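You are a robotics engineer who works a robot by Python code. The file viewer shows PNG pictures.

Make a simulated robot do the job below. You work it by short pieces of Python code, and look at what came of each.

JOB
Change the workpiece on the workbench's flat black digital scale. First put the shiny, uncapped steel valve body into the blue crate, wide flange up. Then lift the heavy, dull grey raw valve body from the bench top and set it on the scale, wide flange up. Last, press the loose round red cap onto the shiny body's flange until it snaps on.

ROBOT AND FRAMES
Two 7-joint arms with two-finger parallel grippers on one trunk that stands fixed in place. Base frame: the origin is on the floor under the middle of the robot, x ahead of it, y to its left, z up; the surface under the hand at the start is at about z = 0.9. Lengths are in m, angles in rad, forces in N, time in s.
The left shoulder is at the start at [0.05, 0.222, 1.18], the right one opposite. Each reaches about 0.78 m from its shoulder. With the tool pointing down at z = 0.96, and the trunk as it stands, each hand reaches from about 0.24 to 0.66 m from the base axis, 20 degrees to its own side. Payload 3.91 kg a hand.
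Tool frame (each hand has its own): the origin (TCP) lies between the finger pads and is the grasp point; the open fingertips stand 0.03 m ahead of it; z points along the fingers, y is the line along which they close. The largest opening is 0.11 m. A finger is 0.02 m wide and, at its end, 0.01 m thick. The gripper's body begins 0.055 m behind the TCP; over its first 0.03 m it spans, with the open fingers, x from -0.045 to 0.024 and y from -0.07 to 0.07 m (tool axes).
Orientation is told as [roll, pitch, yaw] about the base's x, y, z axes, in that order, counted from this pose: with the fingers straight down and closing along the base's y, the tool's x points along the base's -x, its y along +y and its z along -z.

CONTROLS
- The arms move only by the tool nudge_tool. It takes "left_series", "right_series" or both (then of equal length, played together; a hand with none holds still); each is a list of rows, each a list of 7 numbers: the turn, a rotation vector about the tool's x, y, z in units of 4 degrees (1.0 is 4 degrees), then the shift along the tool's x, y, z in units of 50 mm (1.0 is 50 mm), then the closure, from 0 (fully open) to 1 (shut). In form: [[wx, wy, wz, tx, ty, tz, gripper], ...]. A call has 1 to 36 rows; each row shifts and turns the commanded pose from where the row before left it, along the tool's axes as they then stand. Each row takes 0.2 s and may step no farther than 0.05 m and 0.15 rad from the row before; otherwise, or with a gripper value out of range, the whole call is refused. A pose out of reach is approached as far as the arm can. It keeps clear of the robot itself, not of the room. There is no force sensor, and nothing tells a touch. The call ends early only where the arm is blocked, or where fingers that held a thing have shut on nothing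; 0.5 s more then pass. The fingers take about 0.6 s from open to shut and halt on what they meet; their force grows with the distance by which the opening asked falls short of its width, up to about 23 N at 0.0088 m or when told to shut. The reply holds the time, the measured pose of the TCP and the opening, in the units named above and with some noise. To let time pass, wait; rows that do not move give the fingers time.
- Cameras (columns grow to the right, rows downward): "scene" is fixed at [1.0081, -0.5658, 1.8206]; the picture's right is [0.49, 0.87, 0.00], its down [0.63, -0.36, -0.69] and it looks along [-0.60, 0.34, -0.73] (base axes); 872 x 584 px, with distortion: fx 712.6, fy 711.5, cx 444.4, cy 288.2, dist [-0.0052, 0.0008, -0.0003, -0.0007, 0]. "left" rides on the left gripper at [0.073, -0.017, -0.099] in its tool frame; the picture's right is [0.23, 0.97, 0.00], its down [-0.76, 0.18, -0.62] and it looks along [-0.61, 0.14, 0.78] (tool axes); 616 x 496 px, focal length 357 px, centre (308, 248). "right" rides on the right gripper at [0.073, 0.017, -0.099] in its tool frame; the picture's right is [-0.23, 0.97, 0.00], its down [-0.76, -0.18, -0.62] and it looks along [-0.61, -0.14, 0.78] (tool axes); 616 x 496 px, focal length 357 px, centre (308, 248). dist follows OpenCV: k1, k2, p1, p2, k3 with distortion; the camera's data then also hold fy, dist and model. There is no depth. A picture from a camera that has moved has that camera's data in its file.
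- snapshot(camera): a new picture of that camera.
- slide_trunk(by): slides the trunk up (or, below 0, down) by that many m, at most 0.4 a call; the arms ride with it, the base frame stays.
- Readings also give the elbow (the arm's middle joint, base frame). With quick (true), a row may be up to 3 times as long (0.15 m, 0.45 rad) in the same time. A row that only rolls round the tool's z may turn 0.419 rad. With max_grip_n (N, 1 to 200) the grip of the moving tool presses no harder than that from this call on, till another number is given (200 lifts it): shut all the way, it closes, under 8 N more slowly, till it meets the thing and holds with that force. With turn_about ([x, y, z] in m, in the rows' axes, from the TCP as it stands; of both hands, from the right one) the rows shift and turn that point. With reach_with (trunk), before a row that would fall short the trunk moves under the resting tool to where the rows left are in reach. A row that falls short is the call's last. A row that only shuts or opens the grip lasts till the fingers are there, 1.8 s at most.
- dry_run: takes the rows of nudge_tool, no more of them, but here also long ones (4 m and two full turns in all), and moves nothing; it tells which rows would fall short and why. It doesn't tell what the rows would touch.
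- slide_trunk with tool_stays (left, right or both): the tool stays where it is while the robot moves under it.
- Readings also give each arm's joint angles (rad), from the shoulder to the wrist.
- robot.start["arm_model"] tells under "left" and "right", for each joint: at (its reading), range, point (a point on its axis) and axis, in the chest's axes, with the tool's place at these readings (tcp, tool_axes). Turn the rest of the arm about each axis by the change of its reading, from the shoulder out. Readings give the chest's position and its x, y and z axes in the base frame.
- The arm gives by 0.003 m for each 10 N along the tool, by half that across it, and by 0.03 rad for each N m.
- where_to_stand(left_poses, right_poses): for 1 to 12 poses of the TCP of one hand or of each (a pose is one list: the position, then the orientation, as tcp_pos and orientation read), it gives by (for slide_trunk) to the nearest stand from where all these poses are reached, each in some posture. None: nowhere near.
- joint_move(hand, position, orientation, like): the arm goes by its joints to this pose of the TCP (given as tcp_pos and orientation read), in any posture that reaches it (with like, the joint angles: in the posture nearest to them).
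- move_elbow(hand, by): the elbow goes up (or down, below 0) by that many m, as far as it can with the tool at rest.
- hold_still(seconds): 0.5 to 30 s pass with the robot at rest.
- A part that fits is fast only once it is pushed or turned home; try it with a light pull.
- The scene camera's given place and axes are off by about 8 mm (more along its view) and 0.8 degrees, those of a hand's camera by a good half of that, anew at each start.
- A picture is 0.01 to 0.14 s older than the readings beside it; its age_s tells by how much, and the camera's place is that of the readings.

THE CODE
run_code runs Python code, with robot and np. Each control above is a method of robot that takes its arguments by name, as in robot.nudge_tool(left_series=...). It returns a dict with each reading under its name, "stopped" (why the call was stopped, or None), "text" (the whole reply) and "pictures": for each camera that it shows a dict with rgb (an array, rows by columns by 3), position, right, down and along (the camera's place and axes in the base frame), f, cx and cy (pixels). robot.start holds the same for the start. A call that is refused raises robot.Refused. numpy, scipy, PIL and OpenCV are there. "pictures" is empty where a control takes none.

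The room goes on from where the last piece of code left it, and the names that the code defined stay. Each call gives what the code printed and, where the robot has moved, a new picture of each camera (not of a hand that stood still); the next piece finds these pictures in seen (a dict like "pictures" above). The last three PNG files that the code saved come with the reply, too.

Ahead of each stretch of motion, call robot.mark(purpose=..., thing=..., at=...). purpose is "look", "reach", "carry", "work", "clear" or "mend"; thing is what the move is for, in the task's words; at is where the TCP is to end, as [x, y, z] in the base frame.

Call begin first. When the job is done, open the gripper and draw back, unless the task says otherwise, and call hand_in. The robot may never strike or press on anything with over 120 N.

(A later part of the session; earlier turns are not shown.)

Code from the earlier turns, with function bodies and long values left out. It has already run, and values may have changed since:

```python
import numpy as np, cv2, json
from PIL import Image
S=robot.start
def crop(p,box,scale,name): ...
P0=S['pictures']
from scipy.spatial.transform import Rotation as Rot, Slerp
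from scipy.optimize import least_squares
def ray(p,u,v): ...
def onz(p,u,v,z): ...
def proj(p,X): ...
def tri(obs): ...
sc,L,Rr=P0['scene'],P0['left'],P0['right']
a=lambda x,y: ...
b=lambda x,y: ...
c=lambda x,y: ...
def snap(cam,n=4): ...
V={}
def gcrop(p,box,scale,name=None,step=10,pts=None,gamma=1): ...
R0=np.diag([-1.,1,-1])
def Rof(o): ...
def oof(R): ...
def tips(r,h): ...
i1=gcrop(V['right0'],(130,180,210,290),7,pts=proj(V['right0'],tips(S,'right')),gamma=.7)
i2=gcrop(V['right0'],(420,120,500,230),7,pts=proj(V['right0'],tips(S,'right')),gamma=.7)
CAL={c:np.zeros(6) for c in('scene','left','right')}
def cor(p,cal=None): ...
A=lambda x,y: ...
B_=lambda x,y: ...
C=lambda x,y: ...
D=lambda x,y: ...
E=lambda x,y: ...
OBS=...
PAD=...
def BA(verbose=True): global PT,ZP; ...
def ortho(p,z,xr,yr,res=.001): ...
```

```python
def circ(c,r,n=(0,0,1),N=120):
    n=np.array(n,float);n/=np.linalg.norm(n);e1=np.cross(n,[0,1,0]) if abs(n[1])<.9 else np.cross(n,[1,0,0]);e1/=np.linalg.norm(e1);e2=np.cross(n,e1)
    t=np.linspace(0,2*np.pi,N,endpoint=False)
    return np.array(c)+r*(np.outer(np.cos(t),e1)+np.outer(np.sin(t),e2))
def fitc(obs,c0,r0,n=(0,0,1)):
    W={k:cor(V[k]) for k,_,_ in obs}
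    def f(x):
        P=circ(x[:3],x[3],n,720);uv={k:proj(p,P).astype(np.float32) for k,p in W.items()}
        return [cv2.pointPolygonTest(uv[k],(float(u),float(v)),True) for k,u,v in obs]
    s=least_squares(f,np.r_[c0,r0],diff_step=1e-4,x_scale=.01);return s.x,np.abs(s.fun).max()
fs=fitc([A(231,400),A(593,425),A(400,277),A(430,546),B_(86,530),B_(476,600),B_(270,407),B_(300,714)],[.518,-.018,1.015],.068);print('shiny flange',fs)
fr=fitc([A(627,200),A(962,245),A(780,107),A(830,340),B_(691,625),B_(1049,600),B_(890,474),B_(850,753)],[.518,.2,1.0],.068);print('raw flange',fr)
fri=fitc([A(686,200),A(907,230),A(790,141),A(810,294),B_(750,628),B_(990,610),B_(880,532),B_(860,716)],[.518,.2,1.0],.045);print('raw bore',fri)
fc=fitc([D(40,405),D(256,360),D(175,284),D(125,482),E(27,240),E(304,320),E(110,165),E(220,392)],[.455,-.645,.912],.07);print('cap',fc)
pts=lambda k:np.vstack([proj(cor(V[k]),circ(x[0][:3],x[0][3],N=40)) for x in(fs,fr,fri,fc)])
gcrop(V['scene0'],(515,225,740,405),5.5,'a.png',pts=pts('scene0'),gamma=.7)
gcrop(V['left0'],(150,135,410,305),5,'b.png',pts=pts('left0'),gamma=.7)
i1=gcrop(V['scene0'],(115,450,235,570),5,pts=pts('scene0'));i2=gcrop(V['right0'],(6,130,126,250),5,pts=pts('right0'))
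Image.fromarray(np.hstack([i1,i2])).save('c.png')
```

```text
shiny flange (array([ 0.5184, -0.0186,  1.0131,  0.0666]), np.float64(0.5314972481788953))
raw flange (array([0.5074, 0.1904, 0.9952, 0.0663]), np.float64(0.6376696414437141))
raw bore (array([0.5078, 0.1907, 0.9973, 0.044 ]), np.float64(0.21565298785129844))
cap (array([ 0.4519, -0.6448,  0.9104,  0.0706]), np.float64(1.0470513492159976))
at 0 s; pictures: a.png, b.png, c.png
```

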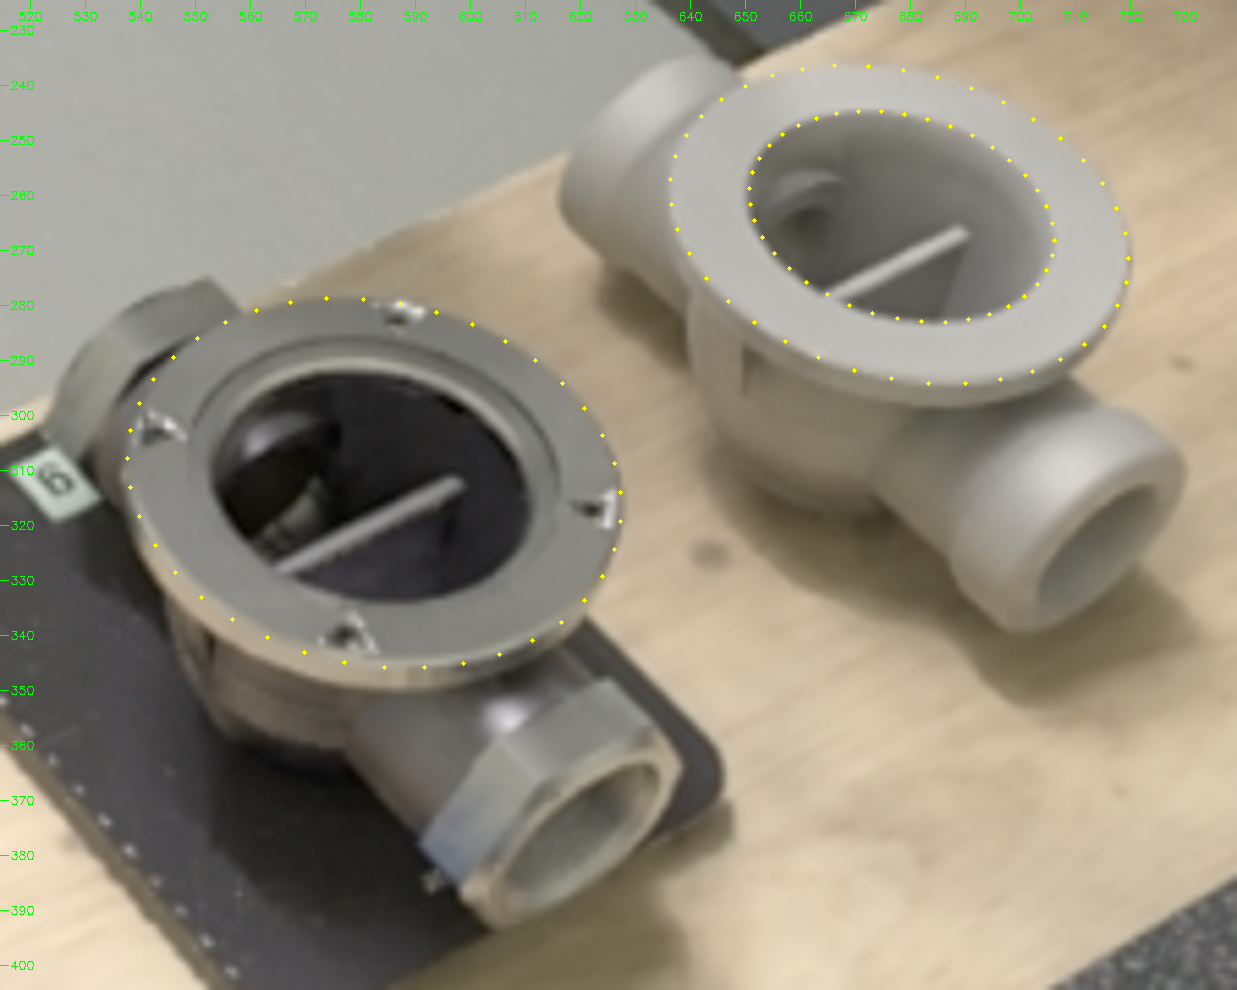

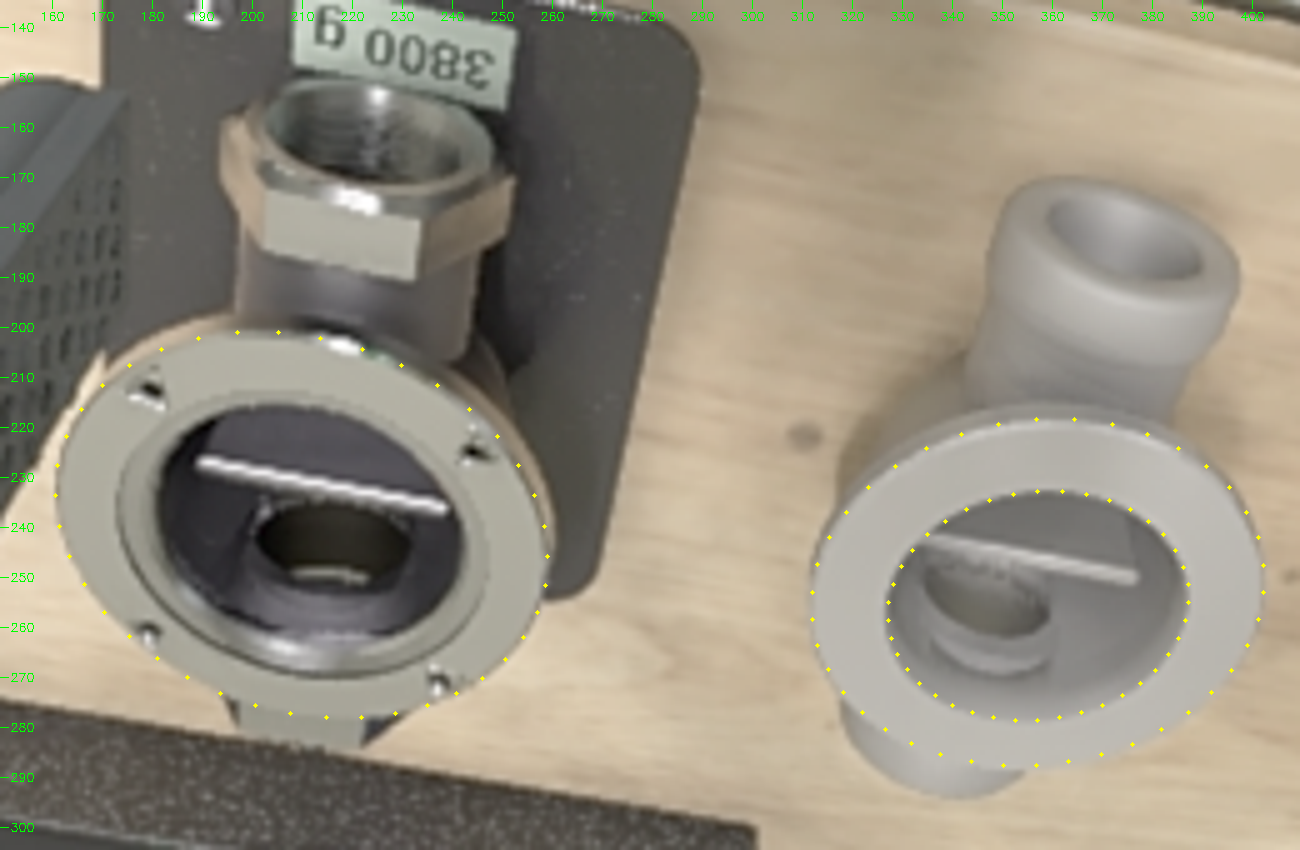

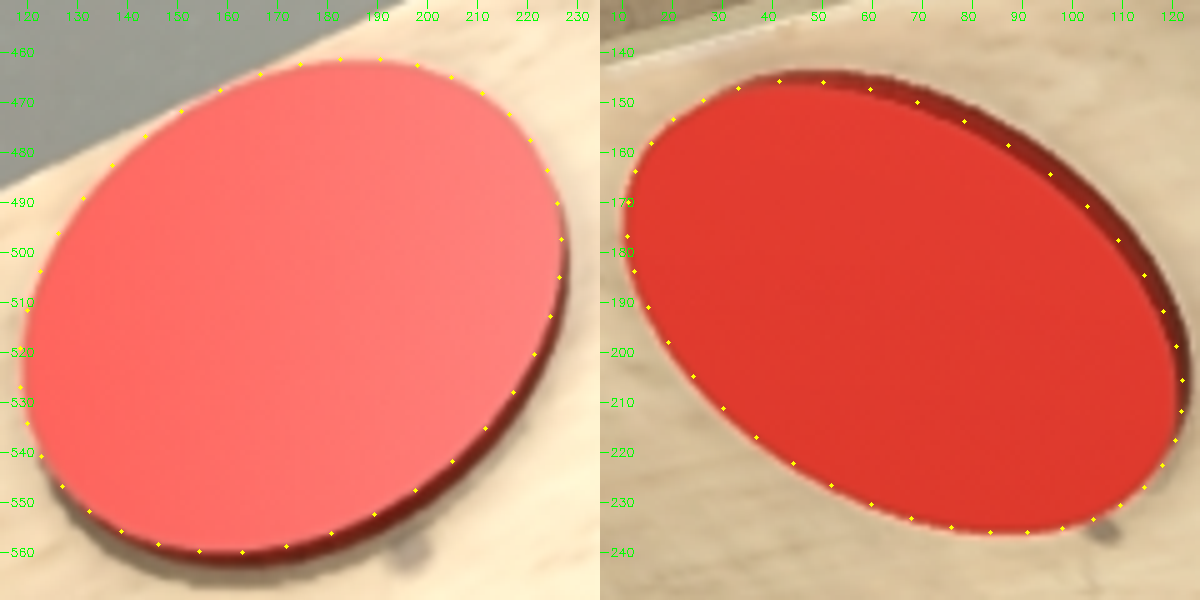

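```python
W={k:cor(p) for k,p in V.items()}
def Rz(a): return Rot.from_euler('z',a).as_matrix()
cs=np.array([.5183,-.0185,0]);cr=np.array([.5076,.1905,0])
hob=[('left0',-1,1,120,202.5,173),('left0',-1,1,60,234,178),('left0',-1,0,60,233,190.5),('left0',-1,0,120,202,184.5),('left0',-1,1,0,252.5,170),('left0',-1,0,0,251,181),('left0',-1,1,180,194,159),('left0',-1,0,180,193.5,170),
('scene0',1,0,120,605.5,357.5),('scene0',1,0,60,625,348),('scene0',1,1,120,613,367),('scene0',1,0,180,590.5,378.5),('scene0',-1,1,60,552.3,275)]
def hp(x,sg,o,ang): 
    psi,za,Rh,s1,s2=x;return cs+Rz(psi)@np.array([sg*(s2 if o else s1),Rh*np.cos(np.radians(ang)),za+Rh*np.sin(np.radians(ang))])
s=least_squares(lambda x:np.concatenate([proj(W[k],hp(x,sg,o,an))[0]-[u,v] for k,sg,o,an,u,v in hob]),[0,.96,.04,.08,.1]);print('hex',s.x,s.fun.round(1));hx=s.x
# raw: port bores
def f(x):
    psi,za,r,s=x;out=[]
    for k,sg,ps in(('left0',-1,[(359,180),(389.5,187),(372,172),(378,191.5)]),('scene0',1,[(703,334),(724.5,317),(712,318),(716,331.5)])):
        uv=proj(W[k],circ(cr+Rz(psi)@[sg*s,0,za],r,Rz(psi)@[1,0,0],360)).astype(np.float32)
        out+=[cv2.pointPolygonTest(uv,(float(u),float(v)),True) for u,v in ps]
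    return out
s=least_squares(lambda x:f(x-[1,0,0,0]),[1.,.95,.024,.1],diff_step=1e-3,x_scale=.01);rx=s.x-[1,0,0,0];print('raw',rx,s.fun.round(1))
P=[hp(hx,sg,o,an) for sg in(-1,1) for o in(0,1) for an in range(0,360,60)]
for sg in(-1,1):
    P+=list(circ(cr+Rz(rx[0])@[sg*(rx[3]-.004),0,rx[1]],.036,Rz(rx[0])@[1,0,0],24))+list(circ(cr+Rz(rx[0])@[sg*(.08),0,rx[1]],.036,Rz(rx[0])@[1,0,0],24))
    P+=list(circ(cs+Rz(hx[0])@[sg*(.068),0,hx[1]],.032,Rz(hx[0])@[1,0,0],24))
gcrop(V['scene0'],(515,225,740,405),5.5,'a.png',pts=proj(W['scene0'],np.array(P)),gamma=.7)
gcrop(V['left0'],(150,135,410,305),5,'b.png',pts=proj(W['left0'],np.array(P)),gamma=.7)
print('web',tri([(W['scene0'],598,312),(W['left0'],239,236.5)]), tri([(W['scene0'],690,266.5),(W['left0'],377,250)]))
print('scale',[onz(W['left0'],*B_(x,y)[1:],.918) for x,y in((121,120),(599,220),(380,100),(490,620))],onz(W['scene0'],*A(420,780)[1:],.915))
print('crate outer',[onz(W['scene0'],*D(x,y)[1:],.9755) for x,y in((500,120),(400,370),(860,230),(1000,505))])
print('crate inner',[onz(W['scene0'],*D(x,y)[1:],.9755) for x,y in((510,133),(420,360),(845,240),(980,495))])
print('bench edge',[onz(W['scene0'],*D(x,y)[1:],.9015) for x,y in((0,349),(300,212))],onz(W['right0'],20,140.5,.9015))
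print('plate',onz(W['scene0'],752,379,.95),onz(W['left0'],301,301,.9015))
```

```text
hex [0.0009 0.9637 0.0382 0.0787 0.0956] [ 0.  -0.5 -0.6  0.9 -0.9  0.  -0.1 -0.1 -0.5  0.2 -0.7  0.3 -0.3 -1.2
 -0.2 -0.6 -1.   1.3 -0.1  0.1 -0.8 -0.   0.1 -0.7  0.5 -0.7]
raw [0.0185 0.9446 0.0249 0.0988] [ 0.6  0.7 -0.7 -1.8  0.4  1.  -0.5 -1.7]
web (array([0.5176, 0.0169, 0.9889]), [0.0001, 0.0001]) (array([0.5075, 0.2256, 0.9716]), [0.0001, 0.0001])
scale [array([ 0.4121, -0.1009,  0.918 ]), array([0.4099, 0.0655, 0.918 ]), array([ 0.3848, -0.0152,  0.918 ]), array([0.6034, 0.0554, 0.918 ])] [ 0.6072 -0.0669  0.915 ]
crate outer [array([ 0.4271, -0.3636,  0.9755]), array([ 0.5681, -0.5012,  0.9755]), array([ 0.634 , -0.1942,  0.9755]), array([ 0.8282, -0.2319,  0.9755])]
crate inner [array([ 0.4409, -0.3624,  0.9755]), array([ 0.5684, -0.4877,  0.9755]), array([ 0.6351, -0.2074,  0.9755]), array([ 0.8174, -0.2382,  0.9755])]
bench edge [array([ 0.3737, -0.7269,  0.9015]), array([ 0.3752, -0.5104,  0.9015])] [ 0.3719 -0.6629  0.9015]
plate [0.7156 0.1569 0.95  ] [0.7205 0.1511 0.9015]
at 0 s; pictures: a.png, b.png
```

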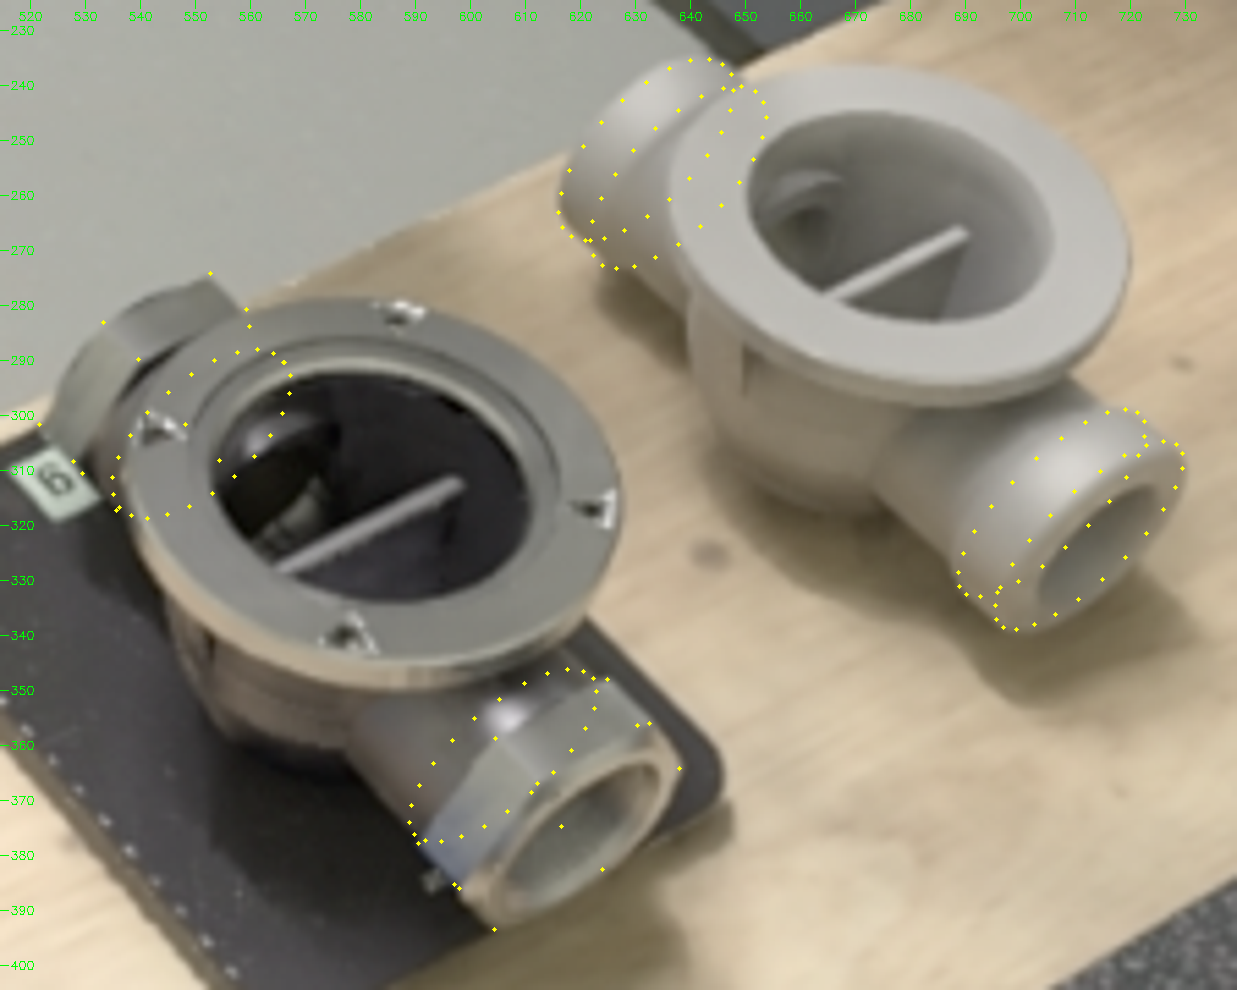

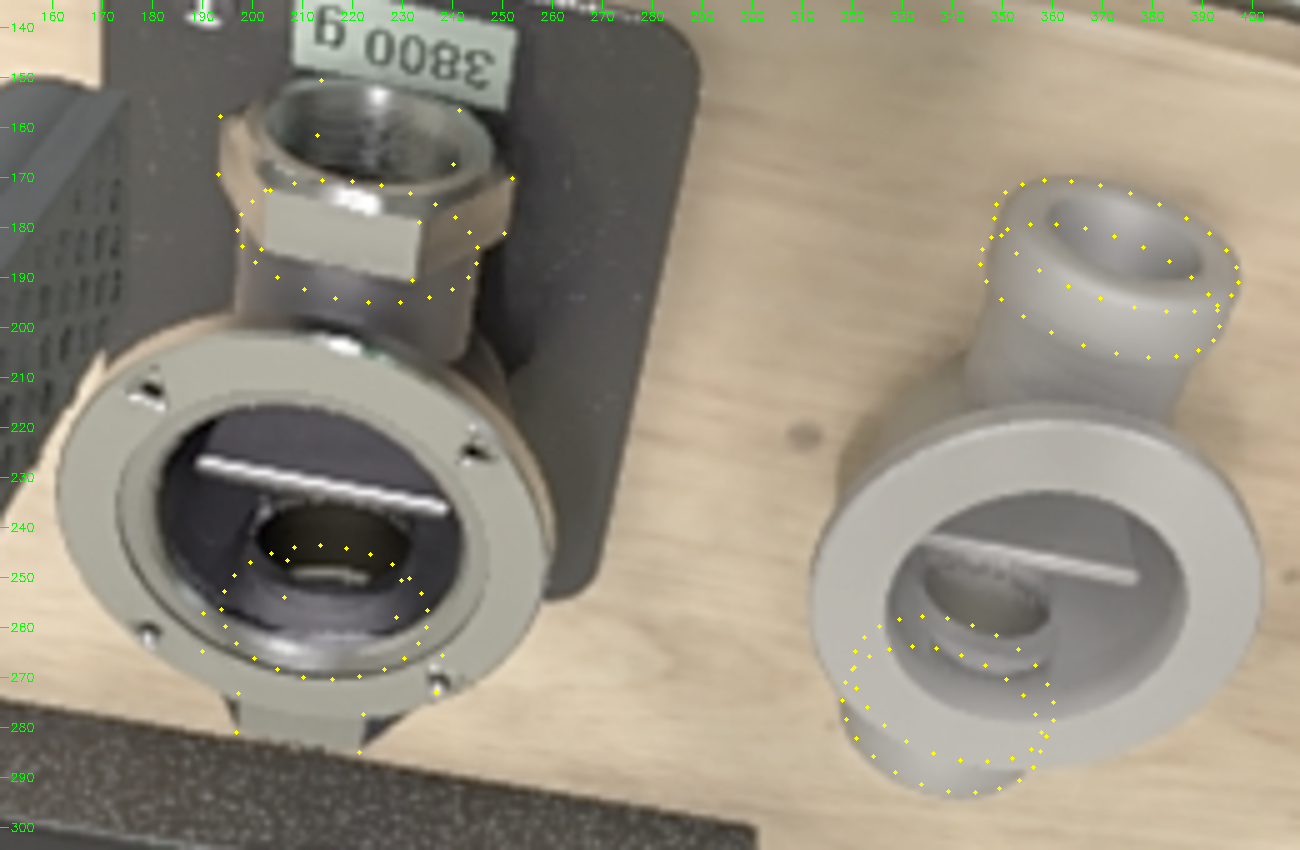

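```python
AM=S['arm_model']
def fk(h,q,chest=np.array([0,0,1.18])):
    m=AM[h];R=np.eye(3);t=np.zeros(3);pts=[];axs=[]
    for i in range(7):
        p=np.array(m['point'][i]);a=np.array(m['axis'][i]);a=a/np.linalg.norm(a)
        pts.append(R@p+t+chest);axs.append(R@a)
        Ri=Rot.from_rotvec(a*(q[i]-m['at'][i])).as_matrix()
        t=t+R@(p-Ri@p);R=R@Ri
    return R@np.array(m['tcp'])+t+chest,R@np.array(m['tool_axes']).T,np.array(pts),np.array(axs)
for e in(.035,.3,.5,.7,1.,2.5):
    q=list(AM['left']['at']);q[3]=e;P=fk('left',q)[2];print(e,np.linalg.norm(P[5]-P[1]))
def boxpts(x,y,z,st=.008):
    g=[np.linspace(a,b,max(2,int(abs(b-a)/st)+1)) for a,b in(x,y,z)]
    G=np.stack(np.meshgrid(*g,indexing='ij'),-1);m=np.ones(G.shape[:3],bool);m[1:-1,1:-1,1:-1]=False
    return G[m]
def grip_parts(h,w):
    f=[boxpts((-.01,.01),(s*w/2,s*(w/2+.01)),(0,.03),.005) for s in(-1,1)]+[boxpts((-.01,.01),(s*w/2,s*(w/2+.015)),(-.065,0),.005) for s in(-1,1)]
    cy=-.017 if h=='left' else .017
    b=[boxpts((-.024,.024),(-.056,.056),(-.085,-.055)),boxpts((-.045,-.024),(-.022,.022),(-.1,-.055)),boxpts((-.03,.03),(-.056,.056),(-.115,-.085)),
       boxpts((.053,.093),(cy-.02,cy+.02),(-.119,-.082))]+[circ([0,0,z],.04,N=16) for z in np.arange(-.12,-.235,-.015)]
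    return np.vstack(f),np.vstack(b)
from scipy.spatial import cKDTree
def Rx(a): return Rot.from_euler('x',a).as_matrix()
def Ry(a): return Rot.from_euler('y',a).as_matrix()
def gpose(sg,pitch,roll,depth=.012,s=.089,flip=False):
    # body frame, origin on port axis. pitch>0: wrist toward +x ; roll>0: wrist toward +y
    R=Rx(-roll)@Ry(pitch)@R0
    if flip: R=R@Rz(np.pi)
    return np.array([sg*s,0,0])-depth*R[:,2],R
def d_flange(P):
    dr=np.hypot(P[:,0],P[:,1])-.0667;dz=np.abs(P[:,2]-.046)-.005
    return np.min(np.hypot(np.maximum(dr,0),np.maximum(dz,0))+np.minimum(np.maximum(dr,dz),0))
def d_box(P,lo,hi):
    q=np.maximum(np.array(lo)-P,P-np.array(hi));return np.min(np.linalg.norm(np.maximum(q,0),axis=1)+np.minimum(q.max(1),0))
WALLS=[((.427,-.501,.9),(.443,-.194,.976)),((.815,-.501,.9),(.829,-.194,.976)),((.427,-.21,.9),(.829,-.194,.976)),((.427,-.501,.9),(.829,-.485,.976))]
def d_crate(P): return min(d_box(P,*w) for w in WALLS)
SH={'left':np.array([.05,.222,1.18]),'right':np.array([.05,-.222,1.18])}
GP={h:np.vstack(grip_parts(h,.095)) for h in SH}
BODY=np.vstack([circ([s*.1,0,0],.038,(1,0,0),16) for s in(-1,1)]+[circ([0,0,.05],.067,N=24)])
def ev(x,show=False):
    pl,rl,pr,rr,yaw=np.radians(x[:5]);c=np.array([x[5],x[6],.95])
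    g={'left':gpose(-1,pl,rl),'right':gpose(1,pr,rr)};P={h:GP[h]@g[h][1].T+g[h][0] for h in g};o={}
    for h in g:
        w=g[h][0]-.19*g[h][1][:,2]
        o['reach0'+h]=(.58-np.linalg.norm(cs+[0,0,.964]+w-SH[h]))/2
        o['reach1'+h]=(.58-np.linalg.norm(c+Rz(yaw)@w-SH[h]))/2
        o['fl'+h]=d_flange(P[h])*1.3;o['cr'+h]=d_crate(P[h]@Rz(yaw).T+c)
    o['gg']=cKDTree(P['left'][::3]).query(P['right'][::3])[0].min()/4
    o['bc']=d_crate(BODY@Rz(yaw).T+c)/1.5
    if show: print(x,{k:round(v,4) for k,v in o.items()})
    return -min(o.values())
from scipy.optimize import differential_evolution
for rl,rr in(((29.9,30.1),(-30.1,-29.9)),((-.1,.1),(-30.1,-29.9)),((-30,30),(-35,0))):
    s=differential_evolution(ev,[(-50,0),rl,(-15,20),rr,(-80,10),(.5,.6),(-.38,-.27)],maxiter=25,popsize=8,seed=1,polish=False);ev(s.x,True)
```

```text
0.035 0.5861634310423305
0.3 0.5849561436627304
0.5 0.5772487827230803
0.7 0.5637753939185284
1.0 0.5330642133393256
2.5 0.2227763082626288
[ -3.9946  29.9998  -3.3194 -29.9156  -0.5003   0.5004  -0.3213] {'reach0left': np.float64(0.0934), 'reach1left': np.float64(0.0075), 'flleft': np.float64(0.004), 'crleft': np.float64(0.004), 'reach0right': np.float64(0.0116), 'reach1right': np.float64(0.0068), 'flright': np.float64(0.0082), 'crright': np.float64(0.0529), 'gg': np.float64(0.0141), 'bc': np.float64(0.016)}
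[-43.078   -0.0288  -3.1381 -30.0307 -71.569    0.5526  -0.3566] {'reach0left': np.float64(0.1162), 'reach1left': np.float64(0.0053), 'flleft': np.float64(0.0561), 'crleft': np.float64(0.0052), 'reach0right': np.float64(0.0113), 'reach1right': np.float64(0.0415), 'flright': np.float64(0.0084), 'crright': np.float64(0.005), 'gg': np.float64(0.0234), 'bc': np.float64(0.0144)}
[-30.9236  29.7303 -14.9696  -3.2579 -24.2988   0.5652  -0.3559] {'reach0left': np.float64(0.1287), 'reach1left': np.float64(0.0057), 'flleft': np.float64(0.0335), 'crleft': np.float64(0.006), 'reach0right': np.float64(0.0195), 'reach1right': np.float64(0.006), 'flright': np.float64(0.0067), 'crright': np.float64(0.0322), 'gg': np.float64(0.0136), 'bc': np.float64(0.0103)}
at 0 s; pictures: none, as the robot has not moved
```

```python
def ev(x,show=False,fl=False,fr=False,dep=.013):
    pl,rl,pr,rr,yaw=np.radians(x[:5]);c=np.array([x[5],x[6],.95])
    g={'left':gpose(-1,pl,rl,dep,flip=fl),'right':gpose(1,pr,rr,dep,flip=fr)};P={h:GP[h]@g[h][1].T+g[h][0] for h in g};o={};raw={}
    for h in g:
        w=g[h][0]-.19*g[h][1][:,2]
        raw['r0'+h]=np.linalg.norm(cs+[0,0,.964]+w-SH[h]);raw['r1'+h]=np.linalg.norm(c+Rz(yaw)@w-SH[h])
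        o['reach0'+h]=(.585-raw['r0'+h])/2;o['reach1'+h]=(.585-raw['r1'+h])/2
        raw['fl'+h]=d_flange(P[h]);o['fl'+h]=raw['fl'+h]*1.5;raw['cr'+h]=o['cr'+h]=d_crate(P[h]@Rz(yaw).T+c)
    raw['gg']=cKDTree(P['left'][::4]).query(P['right'][::4])[0].min();o['gg']=raw['gg']/4
    Bw=BODY@Rz(yaw).T+c
    raw['bc']=min(Bw[:,0].min()-.443,-.21-Bw[:,1].max(),Bw[:,1].min()+.485);o['bc']=raw['bc']/1.3
    if show: print(fl,fr,x.round(3),round(min(o.values()),4),{k:float(round(v,3)) for k,v in raw.items()})
    return -min(o.values())
GP={h:np.vstack(grip_parts(h,.088))[::2] for h in SH}
import time;t=time.time()
for rl in(30,0,-30):
  for fl in(False,True):
    s=differential_evolution(ev,[(-60,0),(rl-.1,rl+.1),(-15,20),(-30.1,-29.9),(-95,0),(.52,.6),(-.38,-.27)],args=(False,fl,False),maxiter=25,popsize=7,seed=1,polish=False);ev(s.x,True,fl,False)
print(time.time()-t)
```

```text
False False [-28.334  30.032 -11.433 -30.096 -25.272   0.562  -0.353] 0.0072 {'r0left': 0.327, 'r1left': 0.569, 'flleft': 0.025, 'crleft': 0.008, 'r0right': 0.529, 'r1right': 0.571, 'flright': 0.005, 'crright': 0.019, 'gg': 0.068, 'bc': 0.012}
True False [-15.802  29.93  -12.61  -30.052  -8.326   0.554  -0.317] 0.0047 {'r0left': 0.357, 'r1left': 0.568, 'flleft': 0.022, 'crleft': 0.005, 'r0right': 0.525, 'r1right': 0.573, 'flright': 0.003, 'crright': 0.065, 'gg': 0.063, 'bc': 0.006}
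False False [-43.157   0.045  -8.555 -30.073 -71.846   0.548  -0.36 ] 0.0086 {'r0left': 0.347, 'r1left': 0.568, 'flleft': 0.042, 'crleft': 0.009, 'r0right': 0.539, 'r1right': 0.48, 'flright': 0.009, 'crright': 0.014, 'gg': 0.089, 'bc': 0.018}
True False [-37.049  -0.029  -7.162 -29.953 -56.551   0.568  -0.352] 0.0076 {'r0left': 0.356, 'r1left': 0.569, 'flleft': 0.041, 'crleft': 0.008, 'r0right': 0.543, 'r1right': 0.529, 'flright': 0.01, 'crright': 0.011, 'gg': 0.069, 'bc': 0.029}
False False [-29.598 -29.928  -6.635 -29.968 -78.66    0.561  -0.352] 0.0093 {'r0left': 0.436, 'r1left': 0.566, 'flleft': 0.025, 'crleft': 0.009, 'r0right': 0.545, 'r1right': 0.479, 'flright': 0.011, 'crright': 0.021, 'gg': 0.073, 'bc': 0.027}
True False [-24.468 -30.038  -2.372 -30.031 -73.485   0.568  -0.335] 0.0075 {'r0left': 0.449, 'r1left': 0.569, 'flleft': 0.024, 'crleft': 0.007, 'r0right': 0.56, 'r1right': 0.498, 'flright': 0.014, 'crright': 0.024, 'gg': 0.035, 'bc': 0.018}
7.093909740447998
at 0 s; pictures: none, as the robot has not moved
```

```python
def edges(x,y,z,n=12):
    P=[]
    for t in np.linspace(0,1,n):
        for i in(0,1):
            for j in(0,1):
                P+=[[x[0]+t*(x[1]-x[0]),y[i],z[j]],[x[i],y[0]+t*(y[1]-y[0]),z[j]],[x[i],y[j],z[0]+t*(z[1]-z[0])]]
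    return np.array(P)
def wire(h):
    cy=-.017 if h=='left' else .017
    return np.vstack([edges((-.024,.024),(-.056,.056),(-.085,-.055)),edges((-.045,-.024),(-.022,.022),(-.1,-.055),6),edges((.053,.093),(cy-.02,cy+.02),(-.119,-.082),6),circ([0,0,-.13],.04,N=24)])
def tow(r,h,P): return P@Rof(r[h+'_orientation']).T+r[h+'_tcp_pos']
gcrop(V['scene0'],(260,0,460,190),5.5,'a.png',pts=proj(W['scene0'],tow(S,'right',wire('right'))),gamma=.7)
gcrop(V['scene0'],(480,0,680,100),5.5,'b.png',pts=proj(W['scene0'],tow(S,'left',wire('left'))),gamma=.7)
```

```text
at 0 s; pictures: a.png, b.png
```

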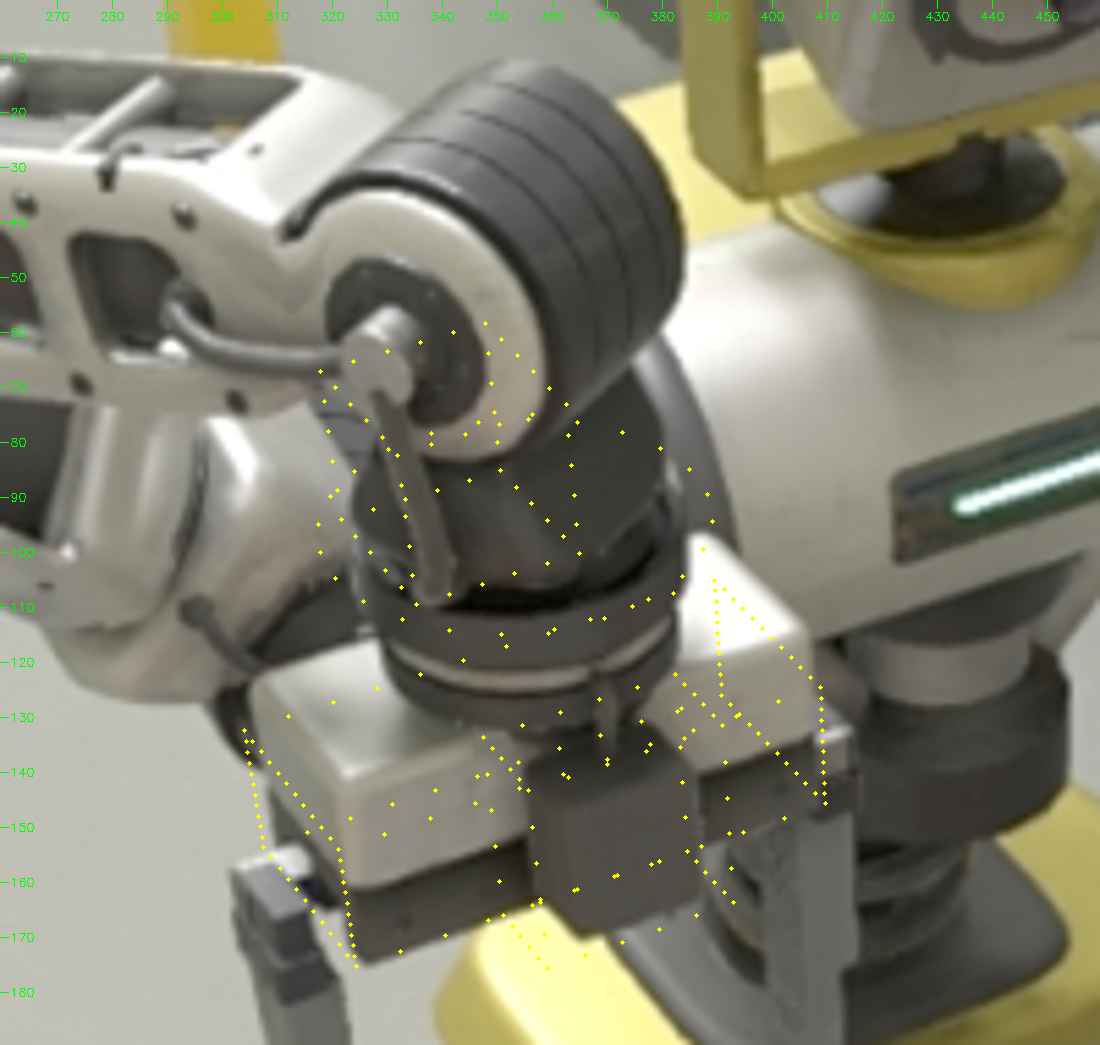

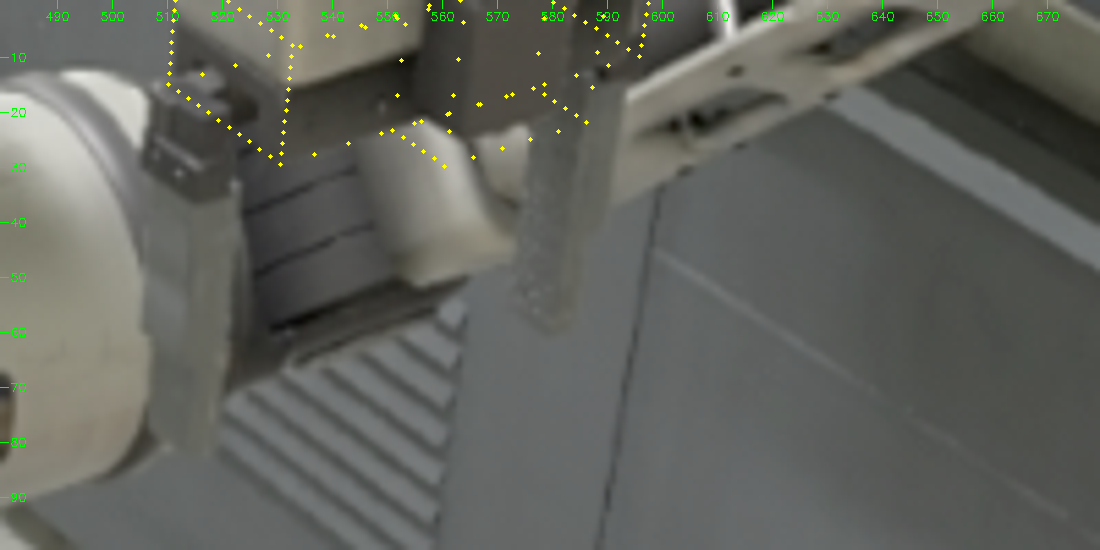

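```python
H=('left','right');rad=np.radians
CMD={h:(np.array(S[h+'_tcp_pos']),Rof(S[h+'_orientation']),0.) for h in H}
def rows_of(start,poses):
    p,R=start[:2];out=[]
    for q,Q,g in poses:
        out.append([float(v) for v in np.r_[Rot.from_matrix(R.T@Q).as_rotvec()/rad(4),R.T@(q-p)/.05,g]]);p,R=q,Q
    return out
def dry(paths):
    r=robot.dry_run(**{h+'_series':rows_of(CMD[h],P) for h,P in paths.items()});return r
def onbody(g,c,yaw,grip=1.,back=0): 
    R=Rz(yaw)@g[1];return (np.array(c)+Rz(yaw)@g[0]-back*R[:,2],R,grip)
c0=cs+[0,0,.9637]
for name,(pl,rl,pr,rr,yaw,x,y) in {'1':(-28,30,-11,-30,-25,.562,-.353),'3':(-43,0,-8,-30,-72,.548,-.36),'5':(-30,-30,-7,-30,-79,.561,-.352)}.items():
    g={'left':gpose(-1,rad(pl),rad(rl)),'right':gpose(1,rad(pr),rad(rr))};c1=np.array([x,y,.95])
    P={h:[onbody(g[h],c0,0,0,.1),onbody(g[h],c0,0,0)]+[onbody(g[h],np.r_[(c0+(c1-c0)*t)[:2],1.05],rad(yaw)*t,0) for t in np.linspace(0,1,7)]+[onbody(g[h],c1,rad(yaw),0),onbody(g[h],c1,rad(yaw),0,.08)] for h in H}
    r=dry(P);print(name,r)
```

```text
1 {'stopped': None, 'text': 'left hand would fall short: row 9, 10 (row 9: joint 2 at its end (1 is at the shoulder); short by 0.014 m and 0.017 rad; another posture of the arm reaches the last pose; with reach_with the robot looks for a place from which the rows are in reach)\nright hand would fall short: row 1, 2, 3, 4, 5, 6, 9, 10, 11 (row 1: joint 1, 2 at its end (1 is at the shoulder); short by 0.061 m and 0.087 rad; another posture of the arm reaches the last pose; with reach_with the robot looks for a place from which the rows are in reach)', 'left hand would fall short': 'row 9, 10 (row 9: joint 2 at its end (1 is at the shoulder); short by 0.014 m and 0.017 rad; another posture of the arm reaches the last pose; with reach_with the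 robot looks for a place from which the rows are in reach)', 'right hand would fall short': 'row 1, 2, 3, 4, 5, 6, 9, 10, 11 (row 1: joint 1, 2 at its end (1 is at the shoulder); short by 0.061 m and 0.087 rad; another posture of the arm reaches the last pose; with reach_with the robot looks for a place from which the rows are in reach)', 'pictures': {}}
3 {'stopped': None, 'text': 'right hand would fall short: row 1, 2, 3, 4, 5 (row 1: joint 1, 2 at its end (1 is at the shoulder); short by 0.075 m and 0.105 rad; another posture of the arm reaches the last pose; with reach_with the robot looks for a place from which the rows are in reach)', 'right hand would fall short': 'row 1, 2, 3, 4, 5 (row 1: joint 1, 2 at its end (1 is at the shoulder); short by 0.075 m and 0.105 rad; another posture of the arm reaches the last pose; with reach_with the robot looks for a place from which the rows are in reach)', 'pictures': {}}
5 {'stopped': None, 'text': 'left hand would fall short: row 9, 10 (row 9: joint 2 at its end (1 is at the shoulder); short by 0.006 m and 0.017 rad; another posture of the arm reaches the last pose; with reach_with the robot looks for a place from which the rows are in reach)\nright hand would fall short: row 1, 2, 3, 4, 5 (row 1: joint 1, 2 at its end (1 is at the shoulder); short by 0.08 m and 0.122 rad; another posture of the arm reaches the last pose; with reach_with the robot looks for a place from which the rows are in reach)', 'left hand would fall short': 'row 9, 10 (row 9: joint 2 at its end (1 is at the shoulder); short by 0.006 m and 0.017 rad; another posture of the arm reaches the last pose; with reach_with the robot looks for a place from which the rows are in reach)', 'right hand would fall short': 'row 1, 2, 3, 4, 5 (row 1: joint 1, 2 at its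 end (1 is at the shoulder); short by 0.08 m and 0.122 rad; another posture of the arm reaches the last pose; with reach_with the robot looks for a place from which the rows are in reach)', 'pictures': {}}
at 0 s; pictures: scene
```

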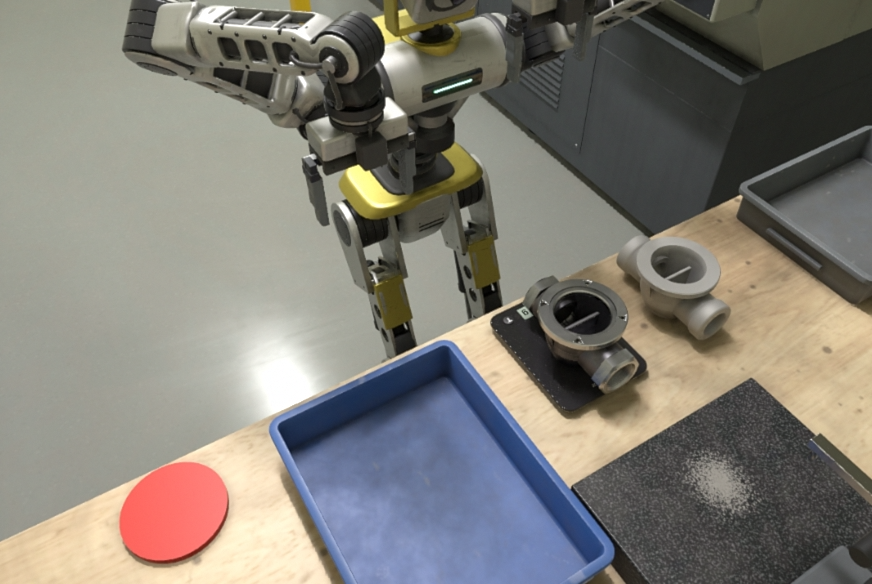

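```python
from scipy.optimize import minimize
def ik(h,p,R,q0,chest=np.array([0,0,1.18]),wreg=1e-3,marg=.0):
    rg=np.array(AM[h]['range']);lo,hi=rg[:,0]+marg,rg[:,1]-marg;q0=np.clip(q0,lo+1e-4,hi-1e-4)
    def f(q):
        P,Q,_,_=fk(h,q,chest);return np.r_[P-p,.3*Rot.from_matrix(Q@R.T).as_rotvec(),wreg*(q-q0)]
    def J(q):
        P,Q,pt,ax=fk(h,q,chest);return np.vstack([np.cross(ax,P-pt).T,.3*ax.T,wreg*np.eye(7)])
    s=least_squares(f,q0,J,bounds=(lo,hi));return s.x,np.linalg.norm(s.fun[:6])
QN={'left':np.array([1.6,.2,-1.5,1.,1.6,-1.2,1.]),'right':np.array([1.6,.2,-1.5,1.,1.6,-1.2,1.])}
for name,(pl,rl,pr,rr,yaw,x,y) in {'3':(-43,0,-8,-30,-72,.548,-.36),'3b':(-45,0,-8,-30,-80,.54,-.36),'3c':(-38,0,-8,-30,-80,.535,-.345)}.items():
    g={'left':gpose(-1,rad(pl),rad(rl)),'right':gpose(1,rad(pr),rad(rr))};c1=np.array([x,y,.95])
    print(name);ev(np.array([pl,rl,pr,rr,yaw,x,y]),True)
    for h in H:
        q=QN[h]
        for ps in(onbody(g[h],c0,0,0,.1),onbody(g[h],c0,0),onbody(g[h],c0+[0,0,.08],0),onbody(g[h],c1+[0,0,.095],rad(yaw)),onbody(g[h],c1,rad(yaw))):
            q,e=ik(h,ps[0],ps[1],QN[h]);print(h,q.round(2),round(e,4),fk(h,q)[2][3].round(3),fk(h,q)[2][5].round(3))
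    f_,b_=grip_parts('left',.09);ps=onbody(g['left'],c1,rad(yaw));cam=b_[:,0]>.05
    print('cam',d_crate(b_[cam]@ps[1].T+ps[0]),'body',d_crate(b_[~cam]@ps[1].T+ps[0]),ps[1]@[.073,-.017,-.099]+ps[0])
```

```text
3
False False [-43.      0.     -8.    -30.    -72.      0.548  -0.36 ] 0.0082 {'r0left': 0.347, 'r1left': 0.569, 'flleft': 0.042, 'crleft': 0.009, 'r0right': 0.541, 'r1right': 0.482, 'flright': 0.009, 'crright': 0.014, 'gg': 0.091, 'bc': 0.018}
left [ 1.74  0.13 -1.67  2.22  1.01 -1.78  2.06] 0.0 [0.344 0.24  1.229] [ 0.223 -0.019  1.185]
left [ 1.53  0.19 -1.78  2.01  0.72 -1.61  1.88] 0.0 [0.345 0.26  1.165] [ 0.292 -0.019  1.111]
left [ 1.74  0.21 -1.67  2.04  0.96 -1.64  1.84] 0.0 [0.342 0.264 1.227] [ 0.291 -0.019  1.191]
left [ 1.54 -0.37 -1.43  0.7   1.6  -0.91 -0.25] 0.0 [0.321 0.097 1.173] [ 0.478 -0.144  1.193]
left [ 1.35 -0.39 -1.5   0.63  1.56 -0.77 -0.34] 0.0 [0.312 0.09  1.124] [ 0.478 -0.144  1.098]
right [ 1.55  0.43 -1.37  1.1   1.79 -1.3   0.68] 0.0 [ 0.329 -0.328  1.178] [ 0.565 -0.168  1.223]
right [ 1.42  0.26 -1.41  0.93  1.72 -1.15  0.63] 0.0 [ 0.34  -0.28   1.139] [ 0.579 -0.119  1.137]
right [ 1.55  0.26 -1.37  0.94  1.76 -1.28  0.68] 0.0 [ 0.343 -0.28   1.178] [ 0.579 -0.119  1.217]
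right [ 1.6   1.16 -1.49  1.36  1.47 -1.15  1.51] 0.0 [ 0.187 -0.487  1.186] [ 0.472 -0.449  1.218]
right [ 1.43  1.15 -1.56  1.35  1.44 -0.91  1.54] 0.0 [ 0.188 -0.486  1.161] [ 0.472 -0.449  1.123]
cam 0.008308527830283994 body 0.0066327373669844425 [ 0.4644 -0.1578  0.9814]
3b
False False [-45.     0.    -8.   -30.   -80.     0.54  -0.36] 0.0034 {'r0left': 0.344, 'r1left': 0.578, 'flleft': 0.042, 'crleft': 0.009, 'r0right': 0.541, 'r1right': 0.459, 'flright': 0.009, 'crright': 0.018, 'gg': 0.091, 'bc': 0.02}
left [ 1.73  0.11 -1.68  2.24  0.96 -1.81  2.08] 0.0 [0.345 0.235 1.224] [ 0.216 -0.019  1.177]
left [ 1.52  0.19 -1.79  2.02  0.68 -1.63  1.9 ] 0.0 [0.345 0.259 1.162] [ 0.286 -0.019  1.106]
left [ 1.73  0.2  -1.68  2.05  0.92 -1.66  1.86] 0.0 [0.342 0.262 1.224] [ 0.286 -0.019  1.186]
left [ 1.5  -0.39 -1.33  0.59  1.69 -0.96 -0.55] 0.0 [0.318 0.092 1.166] [ 0.5   -0.132  1.188]
left [ 1.38 -0.4  -1.56  0.52  1.87 -0.78 -0.68] 0.0024 [0.311 0.088 1.128] [ 0.498 -0.13   1.093]
right [ 1.55  0.43 -1.37  1.1   1.79 -1.3   0.68] 0.0 [ 0.329 -0.328  1.178] [ 0.565 -0.168  1.223]
right [ 1.42  0.26 -1.41  0.93  1.72 -1.15  0.63] 0.0 [ 0.34  -0.28   1.139] [ 0.579 -0.119  1.137]
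right [ 1.55  0.26 -1.37  0.94  1.76 -1.28  0.68] 0.0 [ 0.343 -0.28   1.178] [ 0.579 -0.119  1.217]
right [ 1.6   1.22 -1.49  1.49  1.37 -1.18  1.73] 0.0 [ 0.171 -0.495  1.186] [ 0.452 -0.437  1.218]
right [ 1.42  1.21 -1.56  1.48  1.3  -0.94  1.79] 0.0 [ 0.172 -0.494  1.162] [ 0.452 -0.437  1.123]
cam 0.01784101855416614 body 0.004405591591021496 [ 0.4852 -0.1472  0.9769]
3c
False False [-38.      0.     -8.    -30.    -80.      0.535  -0.345] 0.0042 {'r0left': 0.354, 'r1left': 0.577, 'flleft': 0.041, 'crleft': 0.006, 'r0right': 0.541, 'r1right': 0.448, 'flright': 0.009, 'crright': 0.019, 'gg': 0.084, 'bc': 0.025}
left [ 1.78  0.16 -1.64  2.17  1.12 -1.7   1.99] 0.0 [0.341 0.25  1.241] [ 0.243 -0.019  1.202]
left [ 1.56  0.2  -1.76  1.98  0.84 -1.57  1.84] 0.0 [0.345 0.263 1.173] [ 0.305 -0.019  1.123]
left [ 1.76  0.22 -1.66  1.99  1.07 -1.59  1.79] 0.0 [0.34  0.266 1.234] [ 0.305 -0.019  1.203]
left [ 1.55 -0.4  -1.36  0.57  1.68 -1.07 -0.5 ] 0.0 [0.317 0.089 1.179] [ 0.498 -0.135  1.204]
left [ 1.41 -0.4  -1.56  0.54  1.78 -0.9  -0.59] 0.0018 [0.313 0.088 1.138] [ 0.496 -0.133  1.109]
right [ 1.55  0.43 -1.37  1.1   1.79 -1.3   0.68] 0.0 [ 0.329 -0.328  1.178] [ 0.565 -0.168  1.223]
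right [ 1.42  0.26 -1.41  0.93  1.72 -1.15  0.63] 0.0 [ 0.34  -0.28   1.139] [ 0.579 -0.119  1.137]
right [ 1.55  0.26 -1.37  0.94  1.76 -1.28  0.68] 0.0 [ 0.343 -0.28   1.178] [ 0.579 -0.119  1.217]
right [ 1.6   1.22 -1.49  1.55  1.35 -1.19  1.79] 0.0 [ 0.17  -0.495  1.185] [ 0.447 -0.422  1.218]
right [ 1.42  1.22 -1.56  1.54  1.26 -0.96  1.86] 0.0 [ 0.17  -0.495  1.162] [ 0.447 -0.422  1.123]
cam 0.032279678843952796 body 0.012020845083834497 [ 0.4809 -0.1364  0.9925]
at 0 s; pictures: none, as the robot has not moved
```

```python
es=np.linspace(.17,2.5,60);ds=[];bs=[]
for e in es:
    q=np.array([np.pi/2,0,-np.pi/2,e,0,0,0]);P=fk('left',q)[2];d=P[5]-P[1];ds.append(np.linalg.norm(d));bs.append(np.arctan2(-d[1],d[0]))
def q2best(w):
    d=w-SH['left'];n=np.linalg.norm(d);return np.arcsin(d[1]/n)+np.interp(-n,-np.array(ds),bs)-5*max(0,n-ds[0])
def ev2(x,show=False,fl=False,dep=.014):
    m=-ev(x,show,fl,False,dep);g=gpose(-1,rad(x[0]),rad(x[1]),dep,flip=fl)
    w=np.array([x[5],x[6],.95])+Rz(rad(x[4]))@(g[0]-.19*g[1][:,2]);q2=q2best(w)
    if show: print('   q2',q2,w)
    return -min(m,(q2+.401)/6)
for rl in(30,15,0,-15):
  for sd in(1,2):
    s=differential_evolution(ev2,[(-60,-10),(rl-.1,rl+.1),(-14,0),(-30.1,-29.9),(-95,0),(.52,.6),(-.38,-.29)],maxiter=60,popsize=8,seed=sd,polish=False);ev2(s.x,True)
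```

```text
False False [-36.208  30.099 -11.216 -29.93  -29.838   0.554  -0.353] 0.0023 {'r0left': 0.312, 'r1left': 0.547, 'flleft': 0.026, 'crleft': 0.002, 'r0right': 0.53, 'r1right': 0.556, 'flright': 0.006, 'crright': 0.016, 'gg': 0.069, 'bc': 0.005}
   q2 -0.3871697872360343 [ 0.4133 -0.1775  1.0924]
False False [-36.752  29.957  -9.039 -29.992 -29.372   0.556  -0.353] 0.0023 {'r0left': 0.311, 'r1left': 0.547, 'flleft': 0.026, 'crleft': 0.002, 'r0right': 0.537, 'r1right': 0.566, 'flright': 0.009, 'crright': 0.015, 'gg': 0.073, 'bc': 0.007}
   q2 -0.3872707443802747 [ 0.412  -0.1779  1.0916]
False False [-41.64   14.911  -8.249 -30.021 -61.138   0.546  -0.363] 0.0022 {'r0left': 0.323, 'r1left': 0.567, 'flleft': 0.033, 'crleft': 0.002, 'r0right': 0.539, 'r1right': 0.502, 'flright': 0.01, 'crright': 0.003, 'gg': 0.082, 'bc': 0.016}
   q2 -0.3875977772942573 [ 0.4723 -0.1476  1.0973]
False False [-40.589  14.941  -6.001 -30.04  -48.157   0.559  -0.358] 0.0024 {'r0left': 0.325, 'r1left': 0.557, 'flleft': 0.033, 'crleft': 0.002, 'r0right': 0.547, 'r1right': 0.544, 'flright': 0.011, 'crright': 0.004, 'gg': 0.086, 'bc': 0.021}
   q2 -0.3863192385965135 [ 0.441  -0.1658  1.0997]
False False [-48.31   -0.086 -10.585 -30.023 -76.792   0.539  -0.366] 0.0086 {'r0left': 0.34, 'r1left': 0.567, 'flleft': 0.043, 'crleft': 0.009, 'r0right': 0.532, 'r1right': 0.461, 'flright': 0.007, 'crright': 0.011, 'gg': 0.087, 'bc': 0.013}
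   q2 -0.3487510277287261 [ 0.4839 -0.1309  1.0857]
False False [-48.321  -0.09   -6.219 -30.086 -77.222   0.538  -0.366] 0.0086 {'r0left': 0.34, 'r1left': 0.568, 'flleft': 0.043, 'crleft': 0.009, 'r0right': 0.546, 'r1right': 0.469, 'flright': 0.011, 'crright': 0.011, 'gg': 0.095, 'bc': 0.013}
   q2 -0.34939116034885087 [ 0.4849 -0.1303  1.0856]
False False [-33.974 -15.061  -8.096 -30.073 -80.33    0.542  -0.338] 0.0098 {'r0left': 0.393, 'r1left': 0.558, 'flleft': 0.032, 'crleft': 0.01, 'r0right': 0.54, 'r1right': 0.45, 'flright': 0.01, 'crright': 0.025, 'gg': 0.077, 'bc': 0.023}
   q2 -0.3424160443207356 [ 0.4648 -0.1454  1.1134]
False False [-33.95  -14.902  -5.505 -29.959 -80.186   0.542  -0.338] 0.0099 {'r0left': 0.392, 'r1left': 0.558, 'flleft': 0.032, 'crleft': 0.01, 'r0right': 0.549, 'r1right': 0.455, 'flright': 0.012, 'crright': 0.026, 'gg': 0.082, 'bc': 0.023}
   q2 -0.342186712447572 [ 0.4647 -0.1454  1.1135]
at 0 s; pictures: none, as the robot has not moved
```

```python
for sd in(1,2,3):
    s=differential_evolution(ev2,[(-60,-10),(-30.1,-29.9),(-10,0),(-30.1,-29.9),(-95,0),(.52,.6),(-.38,-.29)],maxiter=60,popsize=8,seed=sd,polish=False);ev2(s.x,True)
for x in([-38,-30,-7,-30,-80,.552,-.345],[-42,-30,-7,-30,-80,.548,-.36],[-35,-30,-7,-30,-75,.555,-.345]): ev2(np.array(x),True)
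```

```text
False False [-35.426 -29.906  -4.778 -29.976 -85.023   0.542  -0.363] 0.0039 {'r0left': 0.422, 'r1left': 0.556, 'flleft': 0.026, 'crleft': 0.004, 'r0right': 0.551, 'r1right': 0.457, 'flright': 0.012, 'crright': 0.018, 'gg': 0.086, 'bc': 0.019}
   q2 -0.37742428784859583 [ 0.441  -0.1634  1.0941]
False False [-35.421 -29.917  -0.541 -29.95  -82.682   0.547  -0.36 ] 0.0039 {'r0left': 0.422, 'r1left': 0.555, 'flleft': 0.026, 'crleft': 0.004, 'r0right': 0.566, 'r1right': 0.474, 'flright': 0.015, 'crright': 0.015, 'gg': 0.093, 'bc': 0.021}
   q2 -0.37741670657147686 [ 0.438  -0.1649  1.0941]
False False [-35.448 -29.922  -3.746 -30.078 -82.465   0.547  -0.36 ] 0.0039 {'r0left': 0.422, 'r1left': 0.555, 'flleft': 0.026, 'crleft': 0.004, 'r0right': 0.555, 'r1right': 0.468, 'flright': 0.013, 'crright': 0.017, 'gg': 0.088, 'bc': 0.021}
   q2 -0.37755848000565134 [ 0.4378 -0.165   1.094 ]
False False [-38.    -30.     -7.    -30.    -80.      0.552  -0.345] -0.0078 {'r0left': 0.416, 'r1left': 0.542, 'flleft': 0.026, 'crleft': -0.008, 'r0right': 0.544, 'r1right': 0.464, 'flright': 0.011, 'crright': 0.028, 'gg': 0.086, 'bc': 0.03}
   q2 -0.29590989095784265 [ 0.4356 -0.1476  1.0892]
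False False [-42.    -30.     -7.    -30.    -80.      0.548  -0.36 ] -0.0042 {'r0left': 0.408, 'r1left': 0.545, 'flleft': 0.026, 'crleft': -0.004, 'r0right': 0.544, 'r1right': 0.467, 'flright': 0.011, 'crright': 0.018, 'gg': 0.092, 'bc': 0.02}
   q2 -0.3121498586410329 [ 0.4342 -0.1511  1.0813]
False False [-35.    -30.     -7.    -30.    -75.      0.555  -0.345] -0.0027 {'r0left': 0.423, 'r1left': 0.545, 'flleft': 0.026, 'crleft': -0.003, 'r0right': 0.544, 'r1right': 0.477, 'flright': 0.011, 'crright': 0.024, 'gg': 0.081, 'bc': 0.029}
   q2 -0.35514210682632646 [ 0.421  -0.1676  1.0947]
at 0 s; pictures: none, as the robot has not moved
```

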